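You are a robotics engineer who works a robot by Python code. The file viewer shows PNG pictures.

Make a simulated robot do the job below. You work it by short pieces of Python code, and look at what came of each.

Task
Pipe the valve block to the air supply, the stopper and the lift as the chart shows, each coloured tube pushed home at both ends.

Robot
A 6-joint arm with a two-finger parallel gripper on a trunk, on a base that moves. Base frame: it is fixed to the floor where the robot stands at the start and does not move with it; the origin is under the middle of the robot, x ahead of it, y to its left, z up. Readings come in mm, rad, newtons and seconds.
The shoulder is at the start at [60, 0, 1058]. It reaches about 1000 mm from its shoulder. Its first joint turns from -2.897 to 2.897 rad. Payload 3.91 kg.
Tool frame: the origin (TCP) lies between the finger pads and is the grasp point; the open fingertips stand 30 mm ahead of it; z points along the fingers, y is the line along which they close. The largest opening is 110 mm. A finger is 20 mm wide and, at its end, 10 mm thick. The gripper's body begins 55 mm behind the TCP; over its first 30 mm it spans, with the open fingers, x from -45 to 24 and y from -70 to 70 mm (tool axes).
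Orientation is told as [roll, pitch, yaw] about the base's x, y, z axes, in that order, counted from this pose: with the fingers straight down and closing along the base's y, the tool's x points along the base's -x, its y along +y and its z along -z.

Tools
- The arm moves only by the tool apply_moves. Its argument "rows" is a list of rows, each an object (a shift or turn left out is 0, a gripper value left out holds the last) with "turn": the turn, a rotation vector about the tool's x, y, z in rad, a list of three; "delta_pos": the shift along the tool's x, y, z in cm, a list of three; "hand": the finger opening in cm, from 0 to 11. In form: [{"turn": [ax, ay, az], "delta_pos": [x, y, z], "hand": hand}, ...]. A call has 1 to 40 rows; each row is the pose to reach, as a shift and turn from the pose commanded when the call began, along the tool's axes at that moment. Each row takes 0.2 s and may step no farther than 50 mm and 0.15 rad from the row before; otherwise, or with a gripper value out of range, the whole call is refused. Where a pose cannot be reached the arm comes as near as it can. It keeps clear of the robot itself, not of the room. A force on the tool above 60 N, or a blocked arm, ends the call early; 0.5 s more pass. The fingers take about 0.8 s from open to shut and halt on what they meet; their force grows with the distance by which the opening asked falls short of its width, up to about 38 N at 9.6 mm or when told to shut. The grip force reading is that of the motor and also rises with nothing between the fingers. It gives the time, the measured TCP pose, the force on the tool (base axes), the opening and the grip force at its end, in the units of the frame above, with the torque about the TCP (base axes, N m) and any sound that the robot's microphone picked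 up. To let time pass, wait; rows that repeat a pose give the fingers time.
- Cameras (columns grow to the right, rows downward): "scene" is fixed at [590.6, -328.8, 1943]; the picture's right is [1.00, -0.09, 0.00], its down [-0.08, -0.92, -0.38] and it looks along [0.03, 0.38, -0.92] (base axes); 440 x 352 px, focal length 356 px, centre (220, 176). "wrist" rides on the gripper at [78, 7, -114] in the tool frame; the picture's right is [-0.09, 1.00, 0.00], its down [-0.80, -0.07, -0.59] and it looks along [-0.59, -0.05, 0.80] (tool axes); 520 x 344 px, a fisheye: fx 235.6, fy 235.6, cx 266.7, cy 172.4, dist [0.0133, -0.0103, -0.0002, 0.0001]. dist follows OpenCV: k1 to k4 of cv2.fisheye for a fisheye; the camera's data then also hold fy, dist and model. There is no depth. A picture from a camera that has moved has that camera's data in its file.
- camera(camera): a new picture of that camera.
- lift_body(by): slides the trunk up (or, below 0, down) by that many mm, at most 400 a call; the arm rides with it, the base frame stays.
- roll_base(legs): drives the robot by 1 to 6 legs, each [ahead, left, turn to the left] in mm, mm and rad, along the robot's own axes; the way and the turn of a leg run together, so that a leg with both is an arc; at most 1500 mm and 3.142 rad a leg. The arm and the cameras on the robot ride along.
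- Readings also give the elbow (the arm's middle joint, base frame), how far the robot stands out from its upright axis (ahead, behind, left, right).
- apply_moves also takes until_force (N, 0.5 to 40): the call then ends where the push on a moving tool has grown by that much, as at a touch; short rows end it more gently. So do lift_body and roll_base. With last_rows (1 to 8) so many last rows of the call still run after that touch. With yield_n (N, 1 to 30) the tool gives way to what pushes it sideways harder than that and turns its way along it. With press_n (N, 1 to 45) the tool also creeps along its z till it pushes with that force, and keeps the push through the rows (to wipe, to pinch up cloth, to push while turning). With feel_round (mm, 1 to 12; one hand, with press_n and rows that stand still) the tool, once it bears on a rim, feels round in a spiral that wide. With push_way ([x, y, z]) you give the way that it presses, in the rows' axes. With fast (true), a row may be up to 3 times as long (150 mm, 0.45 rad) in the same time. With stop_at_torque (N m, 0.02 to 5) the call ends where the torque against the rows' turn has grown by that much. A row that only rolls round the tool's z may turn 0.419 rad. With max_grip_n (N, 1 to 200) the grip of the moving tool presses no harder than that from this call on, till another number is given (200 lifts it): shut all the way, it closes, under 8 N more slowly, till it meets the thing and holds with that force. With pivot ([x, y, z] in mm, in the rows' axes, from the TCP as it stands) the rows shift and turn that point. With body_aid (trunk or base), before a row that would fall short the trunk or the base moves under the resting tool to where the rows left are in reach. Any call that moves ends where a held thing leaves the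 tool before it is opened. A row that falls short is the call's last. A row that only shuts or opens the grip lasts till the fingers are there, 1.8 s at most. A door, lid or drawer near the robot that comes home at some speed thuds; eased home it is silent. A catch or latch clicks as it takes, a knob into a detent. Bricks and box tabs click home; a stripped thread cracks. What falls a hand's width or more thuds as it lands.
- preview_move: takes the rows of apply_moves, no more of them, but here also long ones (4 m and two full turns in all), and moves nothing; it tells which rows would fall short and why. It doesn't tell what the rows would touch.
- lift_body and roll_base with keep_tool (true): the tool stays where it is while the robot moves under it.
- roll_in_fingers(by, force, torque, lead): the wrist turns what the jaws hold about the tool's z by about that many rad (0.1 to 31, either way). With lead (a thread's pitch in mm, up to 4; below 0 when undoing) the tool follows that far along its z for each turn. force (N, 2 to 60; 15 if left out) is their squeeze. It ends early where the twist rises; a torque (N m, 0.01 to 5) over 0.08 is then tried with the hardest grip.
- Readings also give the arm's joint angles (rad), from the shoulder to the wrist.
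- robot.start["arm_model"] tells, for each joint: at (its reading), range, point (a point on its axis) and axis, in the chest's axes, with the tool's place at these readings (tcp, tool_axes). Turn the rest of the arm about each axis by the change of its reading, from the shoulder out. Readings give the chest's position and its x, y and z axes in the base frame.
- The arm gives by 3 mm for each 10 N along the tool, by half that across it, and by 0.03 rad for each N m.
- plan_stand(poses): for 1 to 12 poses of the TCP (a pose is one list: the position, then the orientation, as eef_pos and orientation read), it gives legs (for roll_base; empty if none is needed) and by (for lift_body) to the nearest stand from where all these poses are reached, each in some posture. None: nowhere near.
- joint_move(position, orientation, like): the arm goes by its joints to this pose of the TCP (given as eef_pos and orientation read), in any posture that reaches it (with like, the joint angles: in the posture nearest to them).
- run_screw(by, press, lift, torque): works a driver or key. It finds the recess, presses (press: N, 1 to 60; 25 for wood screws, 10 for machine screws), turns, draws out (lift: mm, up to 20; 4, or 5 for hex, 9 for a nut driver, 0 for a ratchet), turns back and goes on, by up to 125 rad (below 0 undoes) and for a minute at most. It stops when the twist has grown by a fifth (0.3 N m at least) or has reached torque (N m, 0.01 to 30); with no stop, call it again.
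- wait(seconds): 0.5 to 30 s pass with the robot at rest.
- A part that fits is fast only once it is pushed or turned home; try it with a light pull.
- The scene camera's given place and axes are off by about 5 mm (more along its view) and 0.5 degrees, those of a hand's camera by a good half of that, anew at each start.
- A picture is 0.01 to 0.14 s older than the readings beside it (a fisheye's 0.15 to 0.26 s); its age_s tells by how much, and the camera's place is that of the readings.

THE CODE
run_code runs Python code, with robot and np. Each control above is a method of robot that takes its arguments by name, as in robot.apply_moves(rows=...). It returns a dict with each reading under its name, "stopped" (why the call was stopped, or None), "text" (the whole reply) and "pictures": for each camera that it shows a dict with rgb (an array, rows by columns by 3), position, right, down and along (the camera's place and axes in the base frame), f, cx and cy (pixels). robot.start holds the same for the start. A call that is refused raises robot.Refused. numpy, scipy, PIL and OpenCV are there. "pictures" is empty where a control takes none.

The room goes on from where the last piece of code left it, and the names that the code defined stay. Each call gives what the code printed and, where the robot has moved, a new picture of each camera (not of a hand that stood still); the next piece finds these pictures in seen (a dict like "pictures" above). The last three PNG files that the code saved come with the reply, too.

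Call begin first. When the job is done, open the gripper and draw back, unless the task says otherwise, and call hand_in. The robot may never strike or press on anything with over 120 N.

Request:
begin()

```text
The code runs in /workdir/runs/start0.
clock: 0.0
eef_pos: [175.9, 307.9, 1161.6]
orientation: [-0.001, 0.001, 0.001]
force: [0.2, 0.1, -0.1]
wrist_torque: [0.01, -0.03, 0.01]
width: 109.9
grip_force: 0.0
joint angles: [-1.407, 0.07, 0.0, 1.707, 0.0, 1.365, 1.407]
elbow: [58.0, -18.8, 1491.4]
trunk travel left (down, up): [-473.0, 67.0]
robot x, y, heading: [-0.2, 0.5, 0.001]
stands out: [280.0, 280.0, 378.0, 280.0]
chest position: [-0.5, 0.4, 1057.4]
chest axes: [[1.0, 0.0, 0.0003], [0.0, 1.0, -0.0007], [-0.0003, 0.0007, 1.0]]
at 0 s; pictures: scene, wrist
```

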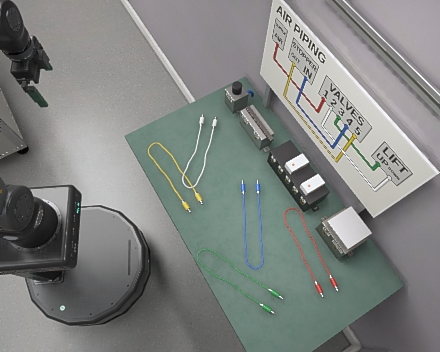

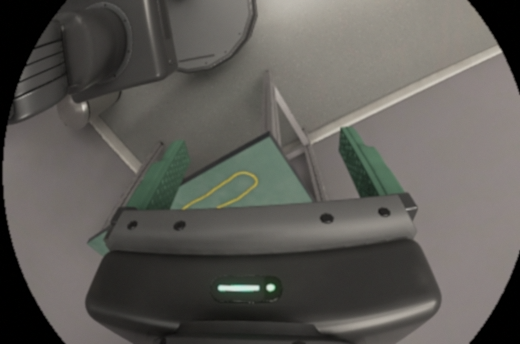

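```python
from PIL import Image
import cv2
s=robot.start
for k,v in s.items():
    if k!='pictures': print(k, v)
for k,p in s['pictures'].items():
    print(k,{a:(b if a!='rgb' else b.shape) for a,b in p.items()})
im=s['pictures']['scene']['rgb']
Image.fromarray(im).resize((1760,1408),Image.LANCZOS).save('s.png')
```

```text
stopped None
text clock: 0.0
eef_pos: [175.9, 307.9, 1161.6]
orientation: [-0.001, 0.001, 0.001]
force: [0.2, 0.1, -0.1]
wrist_torque: [0.01, -0.03, 0.01]
width: 109.9
grip_force: 0.0
joint angles: [-1.407, 0.07, 0.0, 1.707, 0.0, 1.365, 1.407]
elbow: [58.0, -18.8, 1491.4]
trunk travel left (down, up): [-473.0, 67.0]
robot x, y, heading: [-0.2, 0.5, 0.001]
stands out: [280.0, 280.0, 378.0, 280.0]
chest position: [-0.5, 0.4, 1057.4]
chest axes: [[1.0, 0.0, 0.0003], [0.0, 1.0, -0.0007], [-0.0003, 0.0007, 1.0]]
clock 0.0
eef_pos [175.9, 307.9, 1161.6]
orientation [-0.001, 0.001, 0.001]
force [0.2, 0.1, -0.1]
wrist_torque [0.01, -0.03, 0.01]
width 109.9
grip_force 0.0
joint angles [-1.407, 0.07, 0.0, 1.707, 0.0, 1.365, 1.407]
elbow [58.0, -18.8, 1491.4]
trunk travel left (down, up) [-473.0, 67.0]
robot x, y, heading [-0.2, 0.5, 0.001]
stands out [280.0, 280.0, 378.0, 280.0]
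chest position [-0.5, 0.4, 1057.4]
chest axes [[1.0, 0.0, 0.0003], [0.0, 1.0, -0.0007], [-0.0003, 0.0007, 1.0]]
arm_model {'at': [-1.40726, 0.06894, 0.0, 1.70746, 0.0, 1.3652, 1.40726], 'range': [[-2.86234, 2.86234], [-1.46608, 2.05949], [0.0, 0.0], [0.03491, 2.6529], [-2.86234, 2.86234], [-2.00713, 2.00713], [-3.00197, 3.00197]], 'point': [[60.3, -0.6, -179.9], [60.3, -0.7, 0.1], [61.8, 8.0, 128.8], [57.2, -20.9, 432.5], [73.9, 80.3, 360.1], [177.1, 306.2, 310.2], [177.1, 306.2, 240.2]], 'axis': [[-0.0003, 0.0007, -1.0], [-0.9867, 0.1629, 0.0004], [0.0, 0.0, 0.0], [-0.9867, 0.1629, 0.0004], [0.1594, 0.966, -0.2037], [-0.9867, 0.1628, 0.0004], [-0.0003, 0.0006, -1.0]], 'slides': [False, False, False, False, False, False, False], 'tcp': [177.0, 306.3, 105.2], 'tool_axes': [[-1.0, 0.0, 0.0003], [0.0, 1.0, 0.0006], [-0.0003, 0.0006, -1.0]]}
scene {'position': array([ 590.6, -328.8, 1943. ]), 'right': array([ 0.9962, -0.0869,  0.    ]), 'down': array([-0.0802, -0.9195, -0.3848]), 'along': array([ 0.0335,  0.3833, -0.923 ]), 'f': 356.5, 'cx': 220.0, 'cy': 176.0, 'age_s': 0.072, 'rgb': (352, 440, 3)}
wrist {'position': array([  97.1,  315.4, 1276.9]), 'right': array([0.0877, 0.9961, 0.    ]), 'down': array([ 0.801 , -0.0705,  0.5946]), 'along': array([ 0.5922, -0.0521, -0.8041]), 'f': 235.6, 'cx': 266.7, 'cy': 172.4, 'fy': 235.6, 'dist': array([ 0.0133, -0.0103, -0.0002,  0.0001]), 'model': 'fisheye', 'age_s': 0.203, 'rgb': (344, 520, 3)}
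at 0 s; pictures: s.png
```

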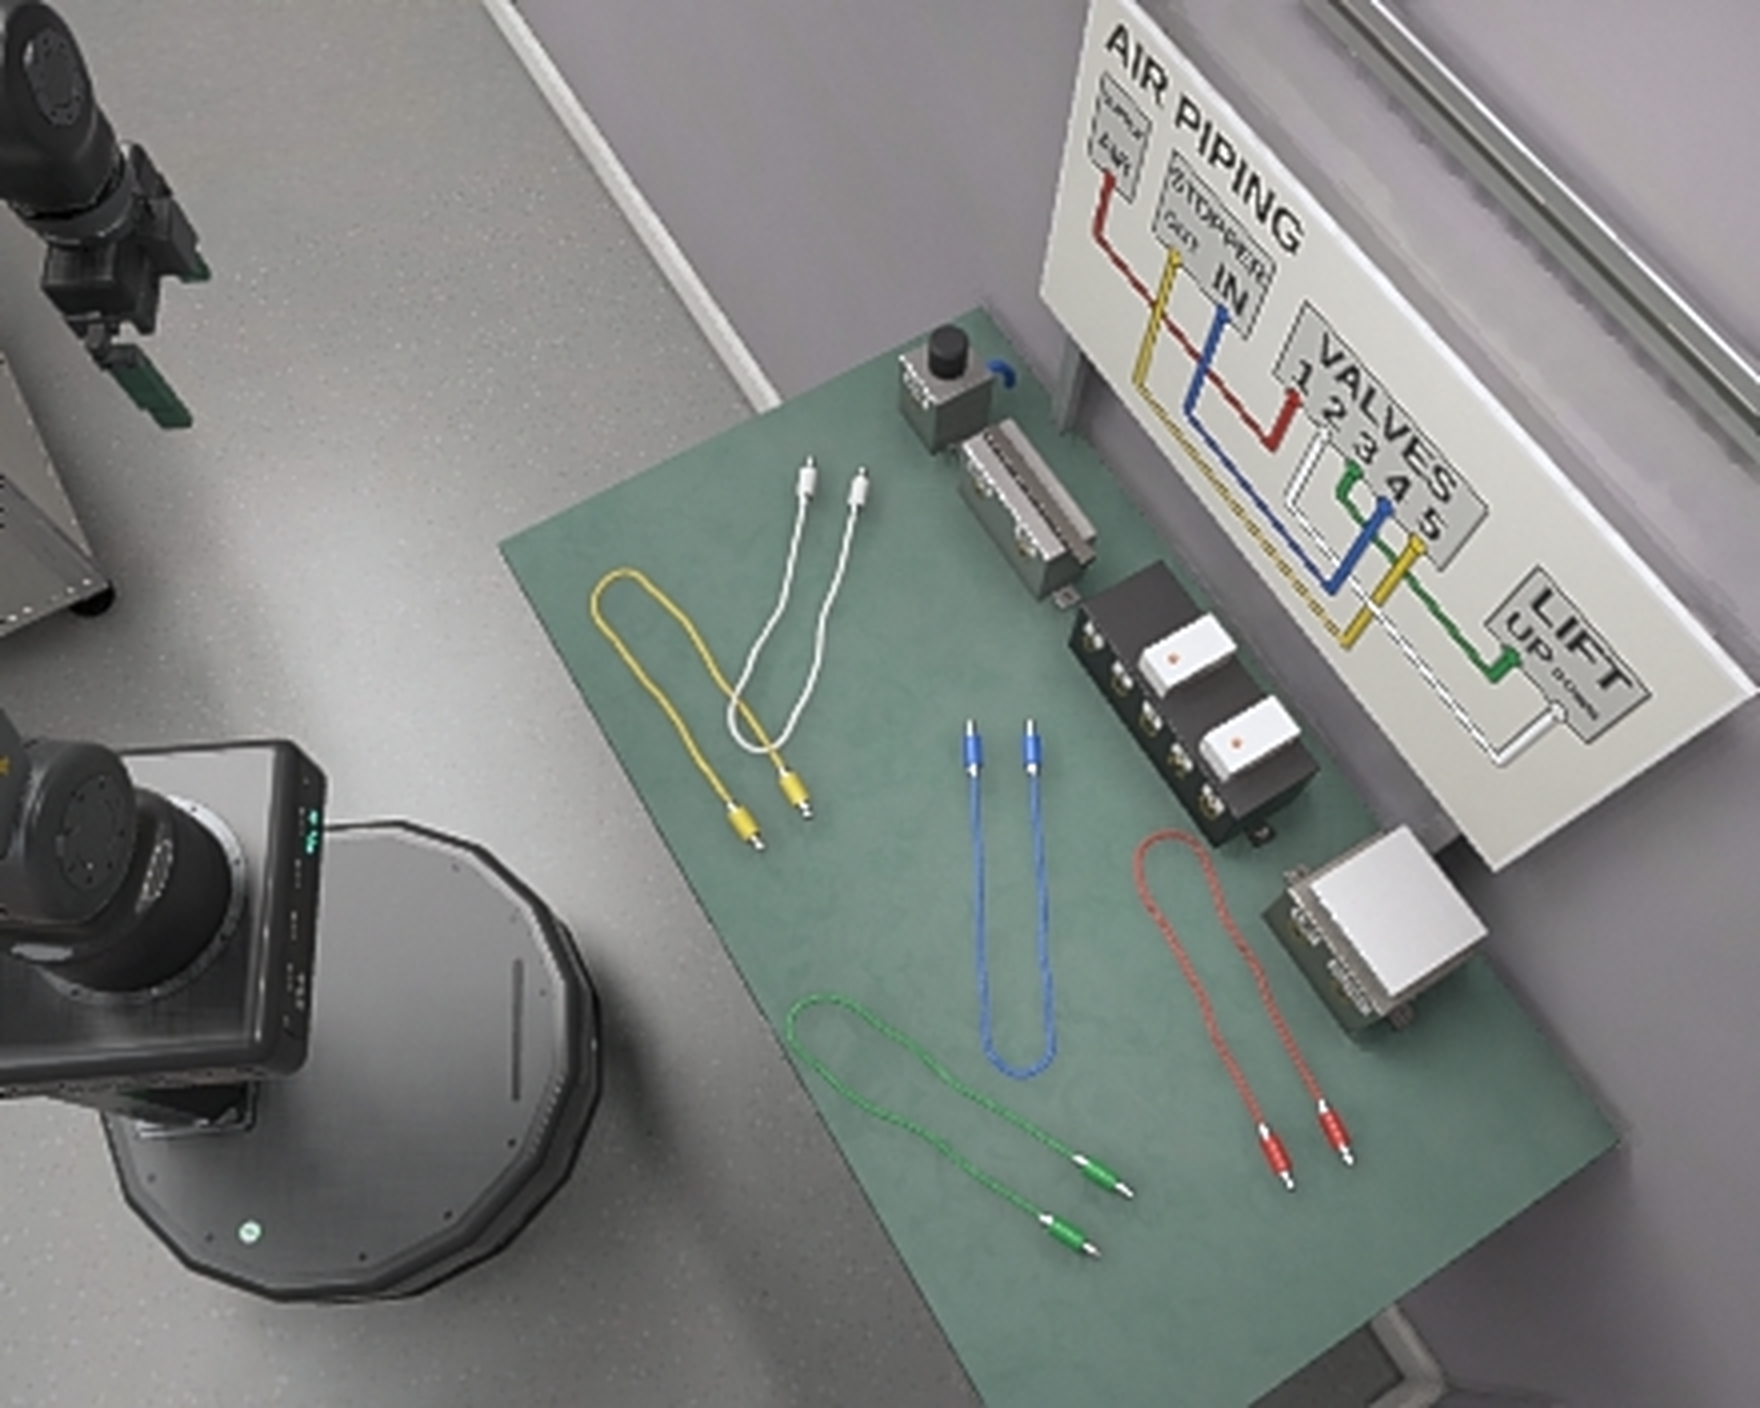

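```python
from scipy.spatial.transform import Rotation as Rot
import pickle, os
np.set_printoptions(precision=3, suppress=True, linewidth=150)
R0=np.diag([-1.,1,-1])
def ori2R(o): return Rot.from_euler('xyz',o).as_matrix()@R0
def R2ori(R): return Rot.from_matrix(R@R0.T).as_euler('xyz')
def ray(p,u,v):
    x=(u-p['cx'])/p['f']; y=(v-p['cy'])/p.get('fy',p['f'])
    if p.get('model')=='fisheye':
        td=np.hypot(x,y); k=p['dist']; t=td
        for _ in range(10):
            t=td/(1+k[0]*t**2+k[1]*t**4+k[2]*t**6+k[3]*t**8)
        s=np.sin(t)/max(td,1e-9)
        d=np.array([x*s,y*s,np.cos(t)])
    else:
        d=np.array([x,y,1.]); d/=np.linalg.norm(d)
    w=d[0]*np.array(p['right'])+d[1]*np.array(p['down'])+d[2]*np.array(p['along'])
    return np.array(p['position'],float), w/np.linalg.norm(w)
def proj(p,P):
    P=np.asarray(P,float)-p['position']
    x=P@p['right']; y=P@p['down']; z=P@p['along']
    if p.get('model')=='fisheye':
        r=np.hypot(x,y); t=np.arctan2(r,z); k=p['dist']
        td=t*(1+k[0]*t**2+k[1]*t**4+k[2]*t**6+k[3]*t**8)
        s=td/np.maximum(r,1e-9)
        return np.stack([p['cx']+p['f']*x*s, p['cy']+p['fy']*y*s],-1)
    return np.stack([p['cx']+p['f']*x/z,p['cy']+p['f']*y/z],-1)
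def onz(p,u,v,z):
    o,d=ray(p,u,v); return o+d*(z-o[2])/d[2]
def tri(rays):
    A=np.zeros((3,3));b=np.zeros(3)
    for o,d in rays:
        M=np.eye(3)-np.outer(d,d); A+=M; b+=M@o
    P=np.linalg.solve(A,b)
    return P,[float(np.linalg.norm(np.cross(P-o,d))) for o,d in rays]
def show(p,name,box=None,sc=3):
    im=p['rgb'] if isinstance(p,dict) else p
    if box: im=im[box[1]:box[3],box[0]:box[2]]
    Image.fromarray(im).resize((im.shape[1]*sc,im.shape[0]*sc),Image.BICUBIC).save(name)
S0=s['pictures']['scene']; W0=s['pictures']['wrist']
print(tri([ray(S0,124.6,135.7),ray(W0,271,134)]))
print(tri([ray(S0,152,143),ray(W0,254,175)]))
show(W0,'w.png')
```

```text
(array([313.495, 304.383, 853.421]), [0.8133318658225928, 0.8133318658226666])
(array([408.332, 260.833, 862.003]), [1.2580897543988216, 1.2580897543987637])
at 0 s; pictures: w.png
```

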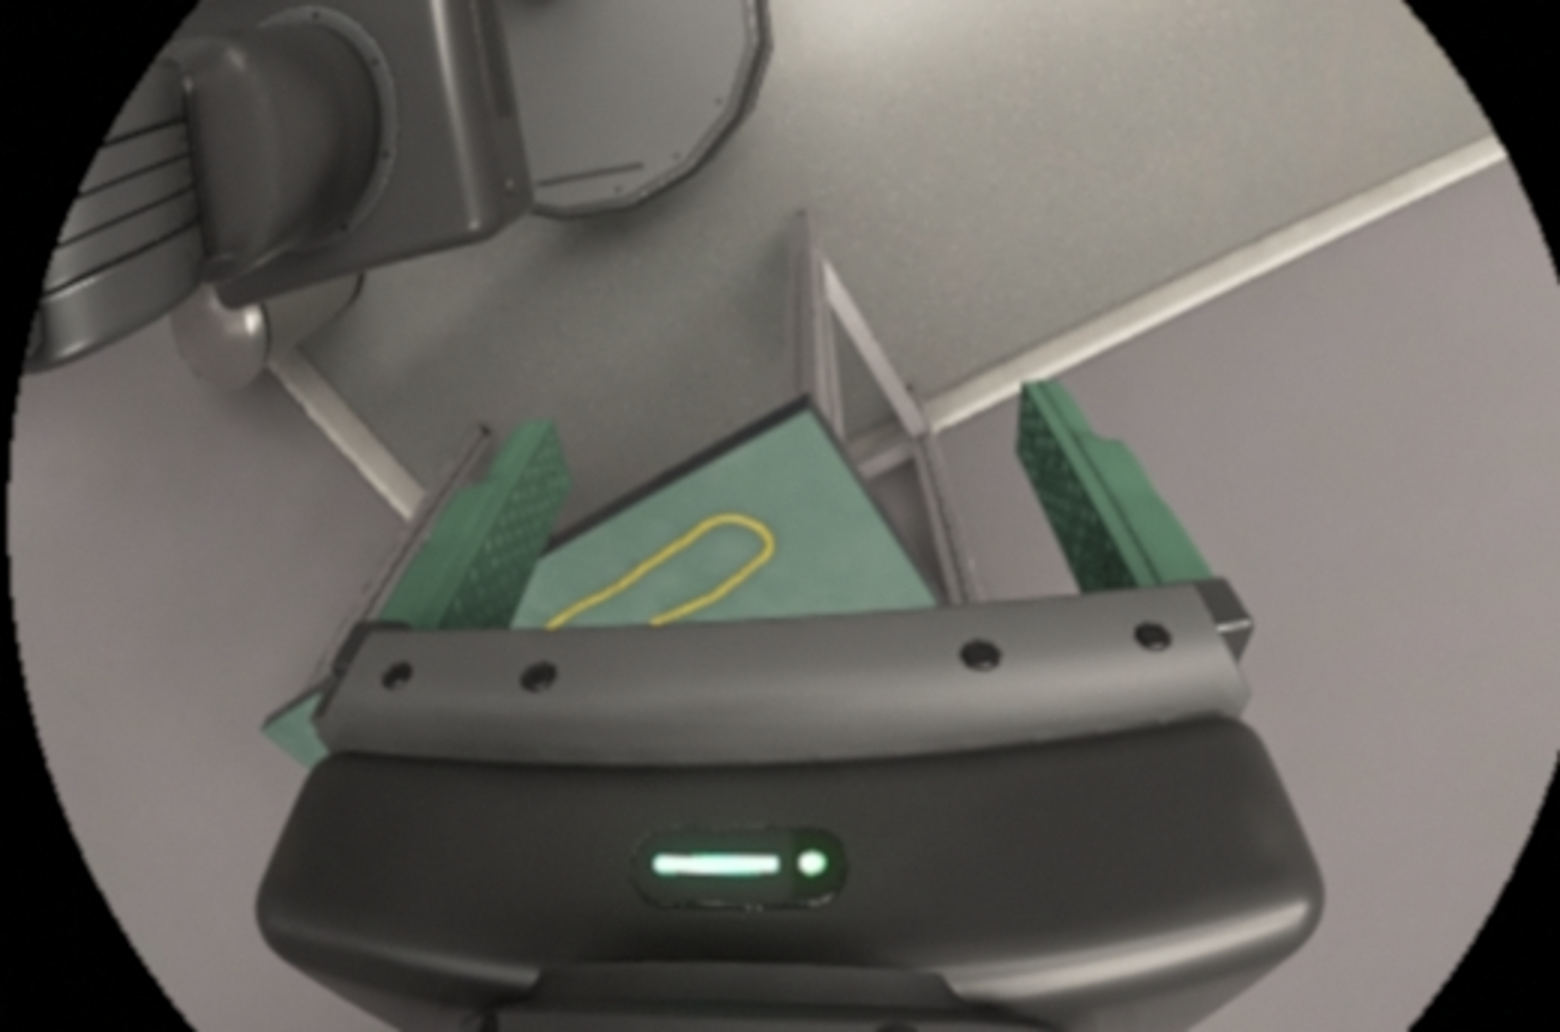

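```python
ZT=856
pts={'cFL':(499,543),'cBL':(982,305),'cBR':(1620,1140),'front2':(985,1405),'right2':(1255,1405),
'w1':(807,483),'w2':(860,490),'y1':(743,823),'y2':(794,790),'b1':(973,745),'b2':(1032,745),'g1':(1068,1235),'g2':(1102,1175),'r1':(1276,1155),'r2':(1335,1132),
'valveFL':(1068,648),'valveFR':(1220,845),'stopFL':(958,490),'stopFR':(1040,597),'supFL':(900,405),'supFR':(932,452),'liftFL':(1262,912),'liftFR':(1362,1040)}
W={}
for k,(u,v) in pts.items():
    W[k]=onz(S0,(u+.5)/4-.5,(v+.5)/4-.5,ZT); print(k,W[k])
d=W['front2']-W['cFL']; print(np.degrees(np.arctan2(d[1],d[0])))
d=W['cBR']-W['cBL']; print(np.degrees(np.arctan2(d[1],d[0])),np.linalg.norm(d))
d=W['cBL']-W['cFL']; print(np.degrees(np.arctan2(d[1],d[0])),np.linalg.norm(d))
d=W['liftFR']-W['supFL']; print(np.degrees(np.arctan2(d[1],d[0])))
```

```text
cFL [312.931 303.495 856.   ]
cBL [758.978 518.766 856.   ]
cBR [1139.172 -268.062  856.   ]
front2 [ 655.584 -401.203  856.   ]
right2 [ 840.005 -417.291  856.   ]
w1 [583.002 340.449 856.   ]
w2 [629.06  329.254 856.   ]
y1 [511.055  30.959 856.   ]
y2 [553.386  55.23  856.   ]
b1 [701.436  81.307 856.   ]
b2 [749.422  77.121 856.   ]
g1 [ 727.264 -297.688  856.   ]
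g2 [ 757.462 -259.29   856.   ]
r1 [ 886.022 -256.544  856.   ]
r2 [ 932.302 -244.348  856.   ]
valveFL [790.662 161.121 856.   ]
valveFR [887.208 -20.207 856.   ]
stopFL [715.109 321.748 856.   ]
stopFR [773.441 210.738 856.   ]
supFL [672.359 414.799 856.   ]
supFR [696.218 362.736 856.   ]
liftFL [910.131 -76.732 856.   ]
liftFR [ 966.46  -180.404  856.   ]
-64.06912082147645
-64.21027195480332 873.8675134430558
25.76283845484815 495.2769199229565
-63.70519280314993
at 0 s; pictures: none, as the robot has not moved
```

```python
HD=np.radians(25.9)
A=np.array([np.cos(HD),np.sin(HD),0]); L=np.array([-np.sin(HD),np.cos(HD),0]); Z=np.array([0,0,1.])
TM=np.stack([A,L,Z],1)
def toT(P): return np.asarray(P)@TM
def toB(P): return TM@np.asarray(P,float)
for k in W: print(k,toT(W[k]))
r=robot.roll_base(legs=[[0,0,float(HD)],[0,-260,0],[80,0,0]])
print(r['text'])
```

```text
cFL [414.067 136.322 856.   ]
cBL [909.343 135.137 856.   ]
cBR [ 907.661 -738.729  856.   ]
front2 [ 414.489 -647.266  856.   ]
right2 [ 573.36  -742.293  856.   ]
w1 [673.153  51.597 856.   ]
w2 [709.695  21.409 856.   ]
y1 [ 473.246 -195.38   856.   ]
y2 [ 521.928 -192.038  856.   ]
b1 [ 666.497 -233.248  856.   ]
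b2 [ 707.835 -257.974  856.   ]
g1 [ 524.185 -585.458  856.   ]
g2 [ 568.123 -564.107  856.   ]
r1 [ 684.969 -617.793  856.   ]
r2 [ 731.928 -627.036  856.   ]
valveFL [ 781.624 -200.425  856.   ]
valveFR [ 789.269 -405.712  856.   ]
stopFL [783.822 -22.93  856.   ]
stopFR [ 787.805 -148.27   856.   ]
supFL [786.011  79.449 856.   ]
supFR [784.732  22.193 856.   ]
liftFL [ 785.199 -466.572  856.   ]
liftFR [ 790.586 -584.435  856.   ]
clock: 4.2
eef_pos: [207.6, 156.2, 1162.6]
orientation: [-0.001, 0.001, 0.459]
force: [0.2, -0.3, 0.1]
wrist_torque: [0.01, -0.01, -0.01]
width: 109.9
grip_force: 0.1
joint angles: [-1.408, 0.07, 0.0, 1.707, 0.0, 1.365, 1.408]
elbow: [244.0, -191.8, 1492.8]
trunk travel left (down, up): [-473.0, 67.0]
robot x, y, heading: [184.6, -197.5, 0.454]
stands out: [280.0, 280.0, 378.0, 280.0]
chest position: [184.6, -196.8, 1058.0]
chest axes: [[0.8975, 0.441, 0.0001], [-0.441, 0.8975, -0.0007], [-0.0004, 0.0005, 1.0]]
at 4 s; pictures: scene, wrist
```

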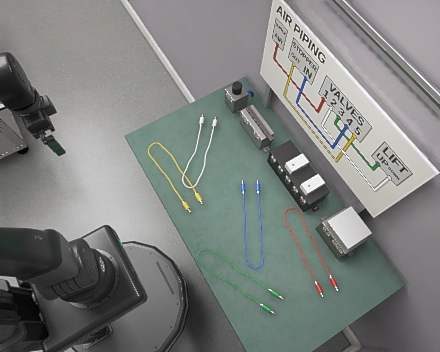

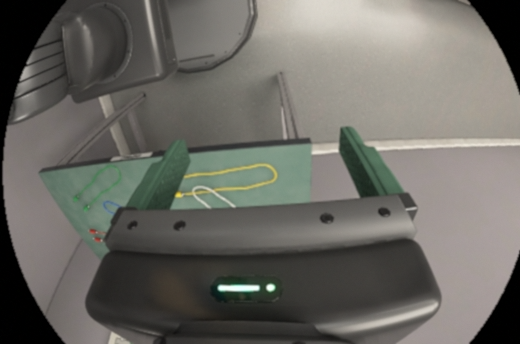

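```python
import time
ST={'r':r}
LOG=[]
def Rt(psi=0,phi=0,rho=0):
    return TM@Rot.from_euler('z',psi,degrees=True).as_matrix()@Rot.from_euler('y',-phi,degrees=True).as_matrix()@Rot.from_euler('x',rho,degrees=True).as_matrix()@R0
def cur():
    r=ST['r']; return np.array(r['eef_pos'],float), ori2R(r['orientation'])
def angs(R):
    e=Rot.from_matrix(TM.T@R@R0.T).as_euler('ZYX',degrees=True); return np.array([e[0],-e[1],e[2]])
def stat(r=None):
    r=r or ST['r']
    P=np.array(r['eef_pos']); R=ori2R(r['orientation'])
    print('t',r['clock'],'T',toT(P).round(1),'ang',angs(R).round(1),'F',toT(r['force']).round(1),'M',toT(r['wrist_torque']).round(2),'w',r['width'],'g',r['grip_force'],'stop',r['stopped'], [l for l in r['text'].split('\n') if any(w in l.lower() for w in ('sound','heard','short','click','microphone'))])
def mkrows(way,step=30,astep=0.1,hand=None):
    P0,Rc=cur(); rows=[]; Pp,Rp=P0,Rc
    for (Pt,R) in way:
        P=toB(Pt) if Pt is not None else Pp
        R=Rp if R is None else R
        rv=Rot.from_matrix(Rp.T@R).as_rotvec()
        n=int(max(1,np.ceil(np.linalg.norm(P-Pp)/step),np.ceil(np.linalg.norm(rv)/astep)))
        for i in range(1,n+1):
            Pi=Pp+(P-Pp)*i/n; Ri=Rp@Rot.from_rotvec(rv*i/n).as_matrix()
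            row={'delta_pos':(Rc.T@(Pi-P0)/10).tolist(),'turn':Rot.from_matrix(Rc.T@Ri).as_rotvec().tolist()}
            if hand is not None: row['hand']=hand/10
            rows.append(row)
        Pp,Rp=P,R
    return rows
def do(rows,quiet=False,**kw):
    r=robot.apply_moves(rows=rows,**kw); ST['r']=r
    if not quiet or r['stopped']: stat(r)
    return r
def go(Pt,R=None,step=30,astep=0.1,hand=None,quiet=False,**kw):
    return do(mkrows([(Pt,R)],step,astep,hand),quiet,**kw)
def pic(cam='wrist'):
    r=robot.camera(camera=cam); p=dict(r['pictures'][cam]); p['tcp'],p['R']=cur(); p['w']=ST['r']['width']
    LOG.append(p); return p
def showw(p,name,box=None,sc=3):
    im=p['rgb']
    if box: im=im[box[1]:box[3],box[0]:box[2]]
    Image.fromarray(im).resize((im.shape[1]*sc,im.shape[0]*sc),Image.BICUBIC).rotate(180).save(name)
stat()
rows=mkrows([([560,-300,1100],Rt(0,0)),([680,-300,1000],Rt(0,35))])
print(len(rows)); print(robot.preview_move(rows=rows)['text'])
```

```text
t 4.2 T [ 255.    49.8 1162.6] ang [ 0.4 -0.1 -0.1] F [ 0.  -0.4  0.1] M [ 0.   -0.01 -0.01] w 109.9 g 0.1 stop None []
23
every row is in reach
at 4 s; pictures: scene, wrist
```

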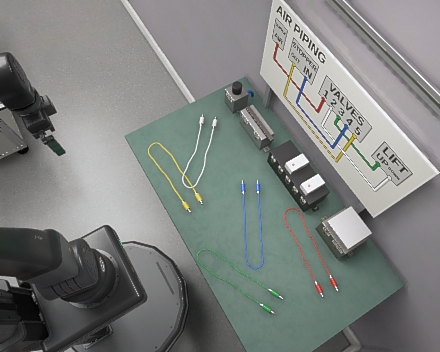

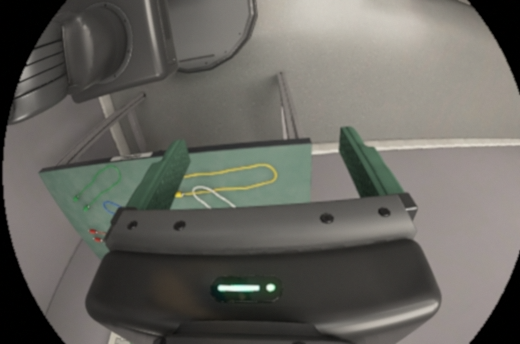

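```python
do(rows); p=pic(); showw(p,'w.png',(0,0,520,230)); print(ST['r']['joint angles'], ST['r']['elbow'])
```

```text
t 9.6 T [ 679.8 -301.  1000.3] ang [-0.3 35.1  0.1] F [-0.5  0.   0.3] M [ 0.04 -0.02 -0.04] w 109.9 g 0.0 stop None []
[-0.047, 0.564, 0.0, 1.778, -0.155, 0.19, 0.197] [404.6, -79.9, 1447.9]
at 10 s; pictures: scene, wrist, w.png
```

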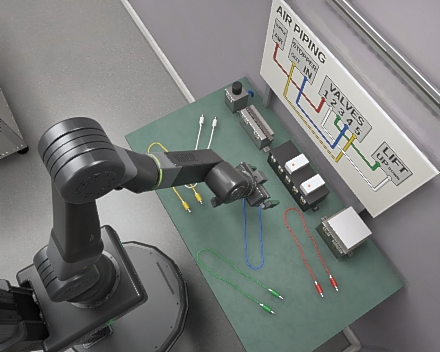

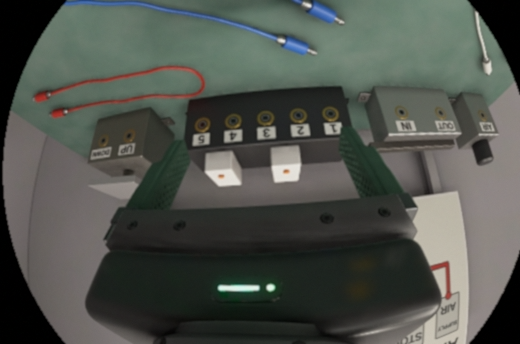

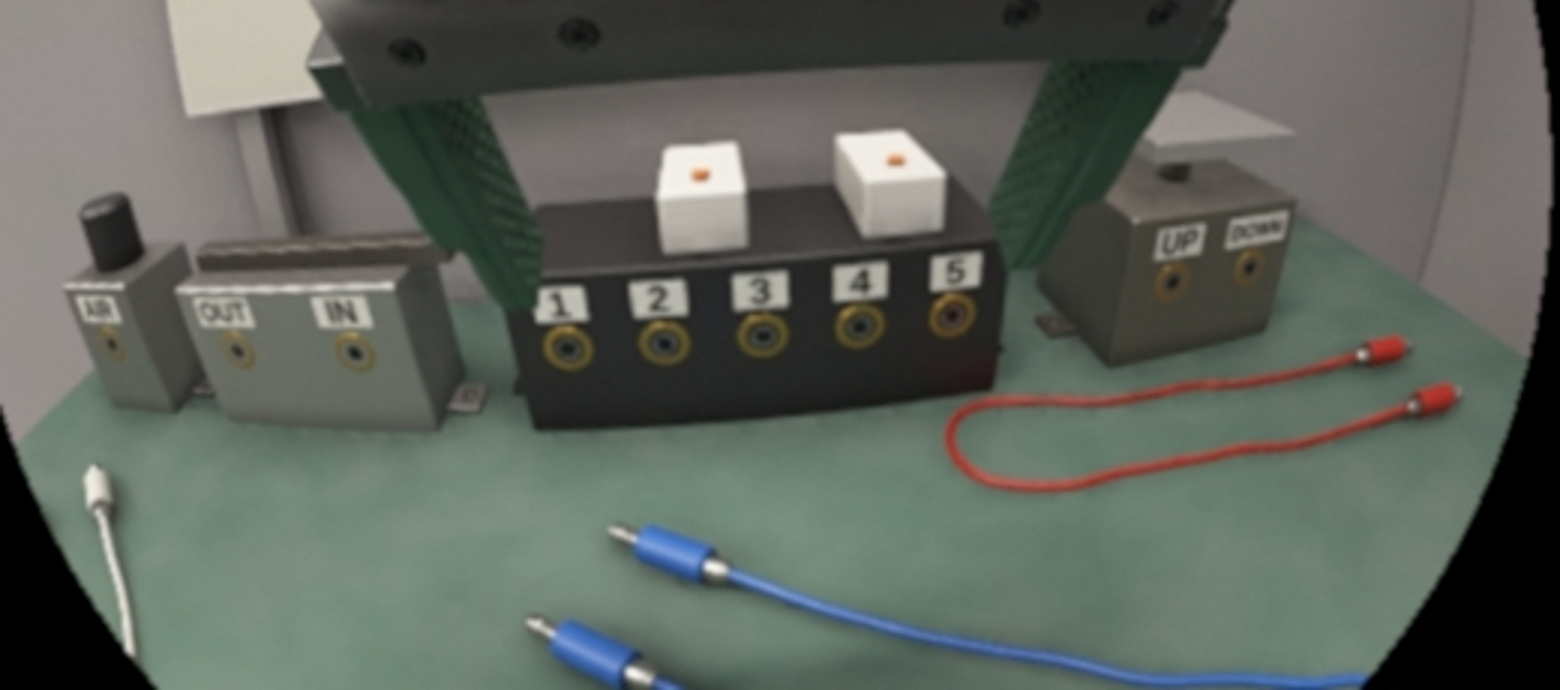

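```python
def unrot(x,y,box=(0,0,520,230),sc=3):
    return box[2]-(x+.5)/sc-.5, box[3]-(y+.5)/sc-.5
def ona(p,u,v,a):
    o,d=ray(p,u,v); o=toT(o); d=toT(d); return o+d*(a-o[0])/d[0]
pp={'AIR':(112,343),'OUT':(237,350),'IN':(355,352),'1':(568,347),'2':(664,343),'3':(763,336),'4':(860,326),'5':(953,315),'UP':(1172,282),'DOWN':(1249,268)}
PORT={}
for k,(x,y) in pp.items():
    PORT[k]=ona(p,*unrot(x,y),785); print(k,PORT[k])
views=[([720,-300,940],0,25),([700,-220,950],-25,20),([710,-80,940],0,25),([715,20,940],5,20),([690,-60,960],35,20),([680,-180,960],35,25),([690,-380,960],35,20),([720,-520,940],0,20),([690,-480,960],-30,20),([690,-330,960],-35,20)]
for v in views:
    go(v[0],Rt(v[1],v[2])); p=pic()
ims=[np.rot90(q['rgb'][:230],2) for q in LOG[1:]]
Image.fromarray(np.vstack([np.hstack(ims[i:i+2]) for i in range(0,10,2)])).save('m.png')
```

```text
AIR [785.     34.356 901.818]
OUT [785.    -62.465 902.044]
IN [ 785.    -130.726  902.446]
1 [ 785.    -227.311  903.025]
2 [ 785.    -265.61   902.546]
3 [ 785.    -304.278  902.433]
4 [ 785.    -342.691  902.843]
5 [ 785.    -381.345  903.022]
UP [ 785.    -489.972  903.162]
DOWN [ 785.    -539.589  902.978]
t 10.7 T [ 719.5 -301.6  940.8] ang [ 0.3 25.  -0.3] F [-0.   0.4  1. ] M [ 0.01  0.02 -0.01] w 109.9 g 0.0 stop None []
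t 12.2 T [ 699.8 -219.3  950. ] ang [-25.3  20.2   0. ] F [ 0.8 -0.5 -0.1] M [-0.04 -0.03  0.02] w 109.9 g 0.0 stop None []
t 14.3 T [709.1 -80.3 941.2] ang [ 0.2 24.9  0.3] F [-0.2 -0.2 -0.6] M [-0.   -0.01  0.  ] w 109.9 g 0.0 stop None []
t 15.6 T [716.1  22.2 939.3] ang [ 4.8 19.9 -0.3] F [-0.1  0.8 -1.2] M [0.01 0.   0.  ] w 109.9 g 0.1 stop None []
t 17.2 T [690.9 -61.7 958.6] ang [35.1 20.1  0.4] F [ 0.3  0.3 -0.3] M [ 0.01 -0.    0.01] w 109.9 g 0.1 stop None []
t 18.6 T [ 679.5 -179.8  961.2] ang [35.1 24.8 -0.2] F [0.2 0.2 0.2] M [-0.02  0.01  0.01] w 109.9 g 0.1 stop None []
t 21.2 T [ 690.  -380.6  958.6] ang [34.9 20.3  0.2] F [-0.1 -0.2 -1.4] M [-0.01  0.    0.  ] w 109.9 g 0.0 stop None []
t 23.1 T [ 719.8 -521.   940.7] ang [-0.1 20.3 -0. ] F [-0.   0.7  0.5] M [ 0.03 -0.01  0.  ] w 109.9 g 0.1 stop None []
t 24.6 T [ 689.7 -477.7  960.2] ang [-30.2  19.8  -0.2] F [ 0.1 -0.3  0.5] M [ 0.03  0.01 -0.01] w 109.9 g 0.1 stop None []
t 26.1 T [ 687.7 -331.2  958.8] ang [-34.6  20.1  -0.2] F [0.2 0.2 0.2] M [ 0.02 -0.05 -0.01] w 109.9 g 0.0 stop None []
at 26 s; pictures: scene, wrist, m.png
```

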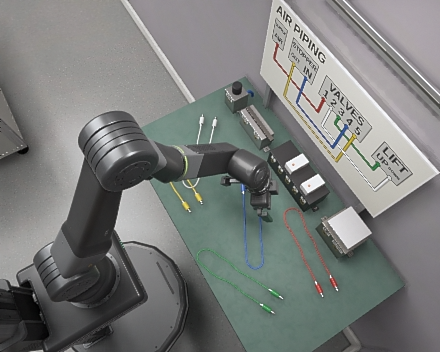

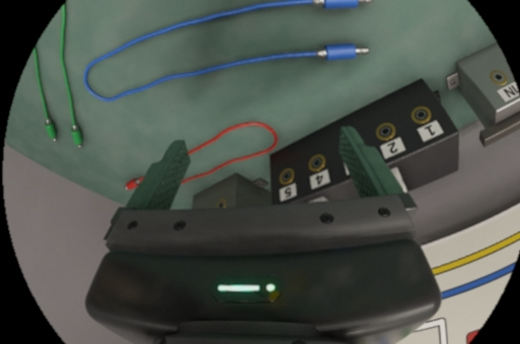

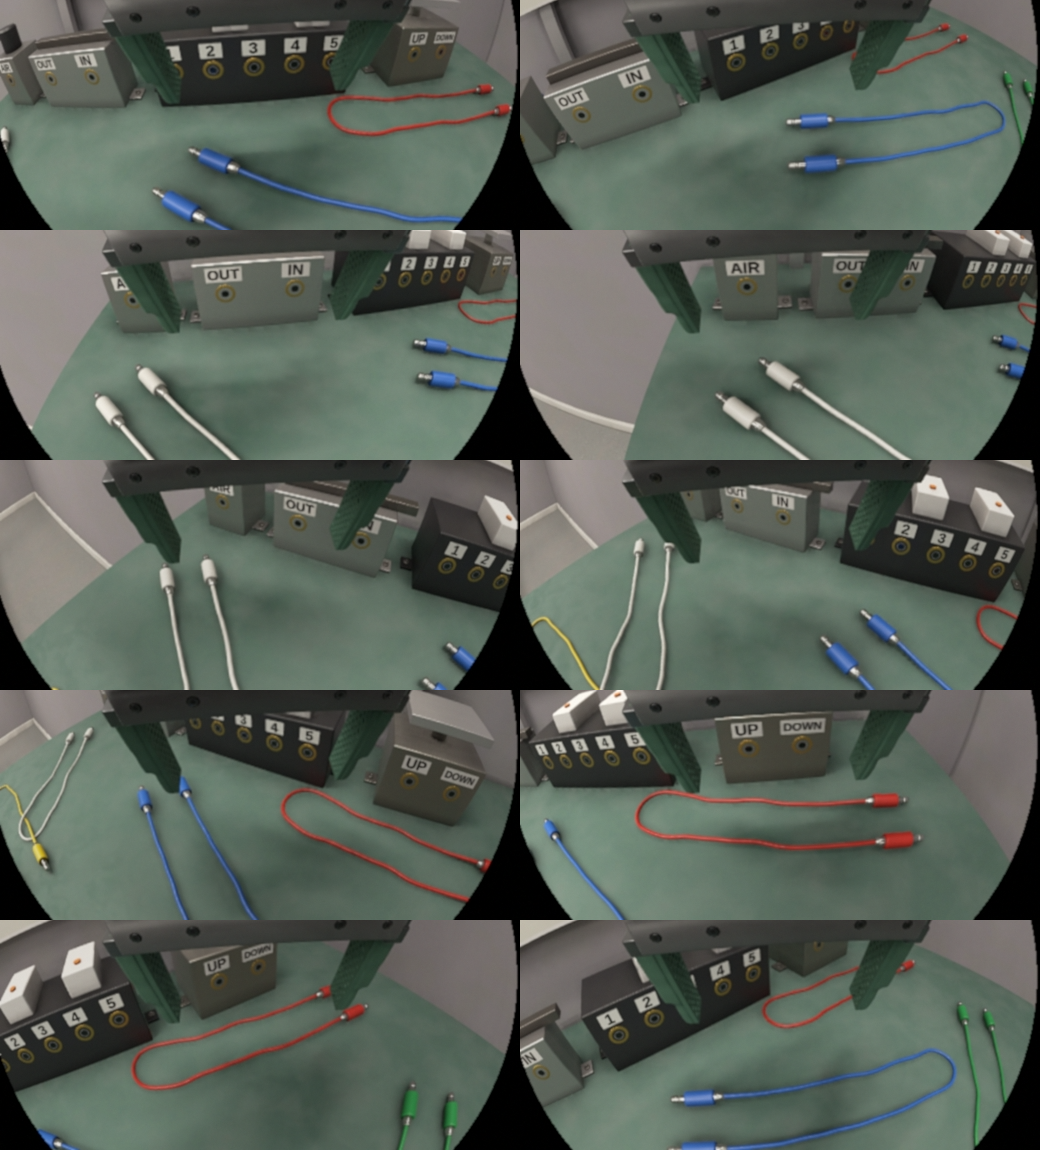

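```python
from scipy.optimize import least_squares
from scipy.ndimage import map_coordinates, gaussian_filter
def rect(p,C,e1,e2,half=(16,16),res=0.25,order=3):
    xs=np.arange(-half[0],half[0]+1e-6,res); ys=np.arange(-half[1],half[1]+1e-6,res)
    X,Y=np.meshgrid(xs,ys)
    P=np.asarray(C)+X[...,None]*np.asarray(e1)+Y[...,None]*np.asarray(e2)
    uv=proj(p,P@TM.T).astype(np.float32)
    return cv2.remap(p['rgb'],uv[...,0],uv[...,1],cv2.INTER_CUBIC),X,Y
def ringfit(p,C,search=5,rad=8.3):
    im,X,Y=rect(p,C,[0,-1,0],[0,0,-1])
    f=im.astype(float); yel=(f[...,0]*.6+f[...,1]*.4-f[...,2]); yel=np.clip(yel,-5,80)
    n=int(11/.25); xx,yy=np.meshgrid(np.arange(-n,n+1)*.25,np.arange(-n,n+1)*.25); rr=np.hypot(xx,yy)
    T=np.exp(-((rr-rad)/1.3)**2)
    m=cv2.matchTemplate(yel.astype(np.float32),T.astype(np.float32),cv2.TM_CCOEFF_NORMED)
    j,i=np.unravel_index(m.argmax(),m.shape)
    dx=X[0,i+n]; dy=Y[j+n,0]
    Q=np.asarray(C)+np.array([0,-dx,-dy])
    im=im.copy(); cv2.circle(im,(i+n,j+n),int(rad/.25),(255,0,255),1)
    return Q,float(m.max()),im
tiles=[];OBS=[]
for vi,p in enumerate(LOG):
    row=[]
    for k in PORT:
        Q,sc,im=ringfit(p,PORT[k])
        uv=proj(p,toB(Q))
        cv2.putText(im,'%.2f'%sc,(2,12),0,.45,(255,255,255),1)
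        row.append(im); OBS.append((vi,k,uv,sc))
    tiles.append(np.hstack(row))
Image.fromarray(np.vstack(tiles)).save('m.png')
for p in LOG[:4]:
    print(p['R'].T@(p['position']-p['tcp']), p['R'].T@p['along'],p['R'].T@p['right'])
```

```text
[  78.34     8.215 -115.081] [-0.592 -0.051  0.804] [-0.086  0.996 -0.   ]
[  78.839    8.011 -114.108] [-0.591 -0.052  0.805] [-0.087  0.996  0.001]
[  78.163    7.743 -114.481] [-0.59  -0.053  0.805] [-0.088  0.996  0.001]
[  76.467    8.259 -113.656] [-0.594 -0.053  0.803] [-0.089  0.996 -0.001]
at 26 s; pictures: m.png
```

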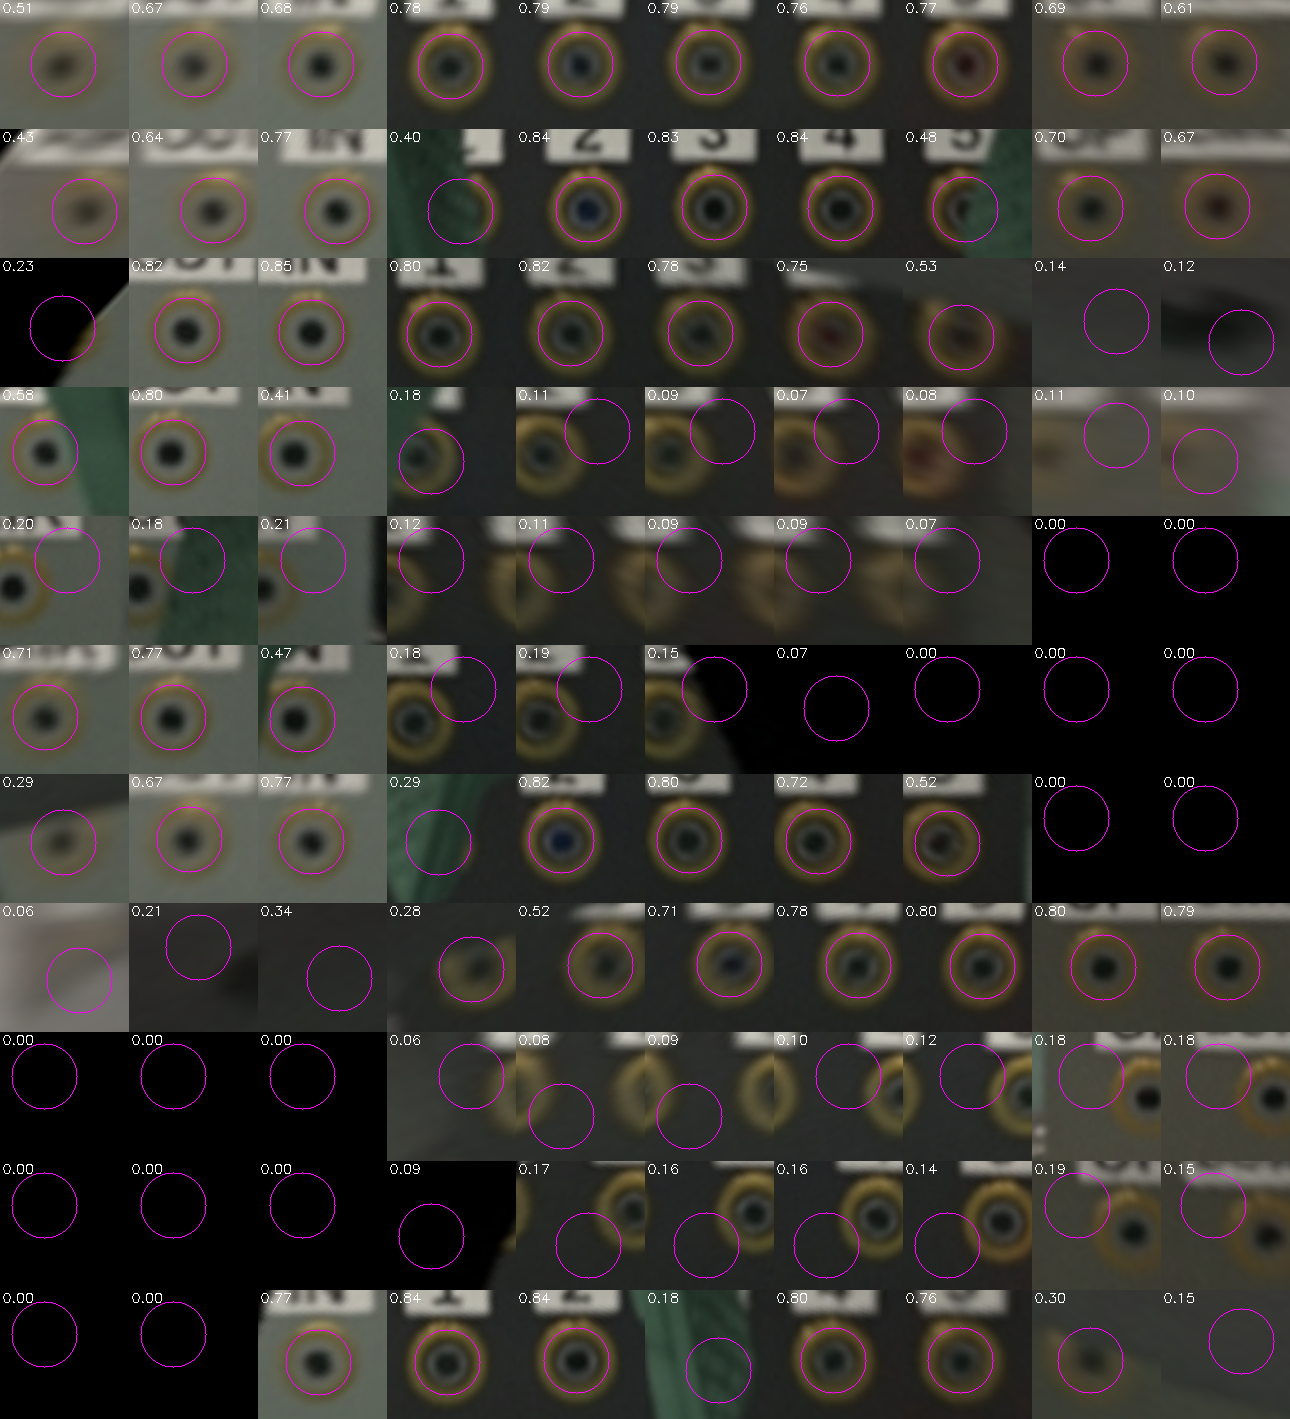

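```python
CAL=np.zeros(6)
def corr(p,c=None):
    c=CAL if c is None else c
    M=np.stack([p['right'],p['down'],p['along']],1)
    U,_,Vt=np.linalg.svd(M); M=U@Vt
    M2=M@Rot.from_rotvec(c[3:]).as_matrix()
    q=dict(p); q['position']=np.array(p['position'])+M@c[:3]; q['right'],q['down'],q['along']=M2.T
    return q
keys=list(PORT)
def bundle(OBS,thr=0.7):
    ob=[o for o in OBS if o[3]>thr]
    def res(x):
        c=x[:6]; Q=x[6:].reshape(-1,3); cs=[corr(p,c) for p in LOG]
        e=[proj(cs[vi],toB(Q[keys.index(k)]))-uv for vi,k,uv,sc in ob]
        return np.concatenate([np.ravel(e)/0.4,c[:3]/3,c[3:]/0.005,(Q-np.array([PORT[k] for k in keys])).ravel()/30])
    x0=np.concatenate([CAL,np.ravel([PORT[k] for k in keys])])
    s=least_squares(res,x0,loss='soft_l1',x_scale='jac')
    e=res(s.x)[:2*len(ob)].reshape(-1,2)*.4
    return s,e,ob
for it in range(3):
    sol,e,ob=bundle(OBS)
    CAL=sol.x[:6]
    for i,k in enumerate(keys): PORT[k]=sol.x[6+3*i:9+3*i]
    print(len(ob),e.std(0),CAL[:3],np.degrees(CAL[3:]))
    OBS=[];tiles=[]
    for vi,p in enumerate(LOG):
        row=[];q=corr(p)
        for k in PORT:
            Q,sc,im=ringfit(q,PORT[k]); OBS.append((vi,k,proj(q,toB(Q)),sc)); row.append(im)
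        tiles.append(np.hstack(row))
for k in keys: print(k,PORT[k])
for vi in range(len(LOG)):
    ee=[e[i] for i,o in enumerate(ob) if o[0]==vi]; print(vi,len(ee),np.mean(ee,0),np.std(ee,0))
cov=np.linalg.inv(sol.jac.T@sol.jac); print(np.sqrt(np.diag(cov))[:12])
Image.fromarray(np.vstack(tiles)).save('m.png')
```

```text
32 [0.702 0.853] [ 4.913  2.007 -5.393] [-0.079 -0.197 -0.234]
47 [0.848 1.08 ] [ 5.031  1.455 -4.625] [ 0.249 -0.269 -0.329]
46 [0.987 1.148] [ 3.698  1.14  -5.02 ] [ 0.174  0.057 -0.37 ]
AIR [780.     40.945 902.351]
OUT [788.601 -52.318 898.716]
IN [ 789.644 -121.477  898.171]
1 [ 788.575 -220.483  899.241]
2 [ 790.522 -260.934  898.168]
3 [ 791.829 -301.47   897.665]
4 [ 794.958 -341.999  896.572]
5 [ 796.118 -382.285  896.347]
UP [ 770.986 -487.806  914.042]
DOWN [ 763.81  -530.086  919.022]
0 5 [-0.039 -0.031] [0.324 0.091]
1 4 [1.089 2.272] [0.496 0.313]
2 6 [0.564 0.046] [0.826 0.114]
3 3 [-0.009 -1.832] [0.276 0.266]
4 1 [-2.999 -0.908] [0. 0.]
5 6 [0.036 0.611] [0.5  0.48]
6 5 [ 0.098 -0.48 ] [0.33  0.359]
7 5 [-1.134 -0.134] [1.201 0.153]
8 2 [0.408 0.158] [0.214 0.235]
9 4 [ 0.087 -1.83 ] [0.156 1.406]
10 5 [-1.146  0.405] [0.443 0.306]
[ 0.787  1.343  0.971  0.002  0.003  0.001 19.988 16.839 14.844  2.07   0.934  2.124]
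at 26 s; pictures: m.png
```

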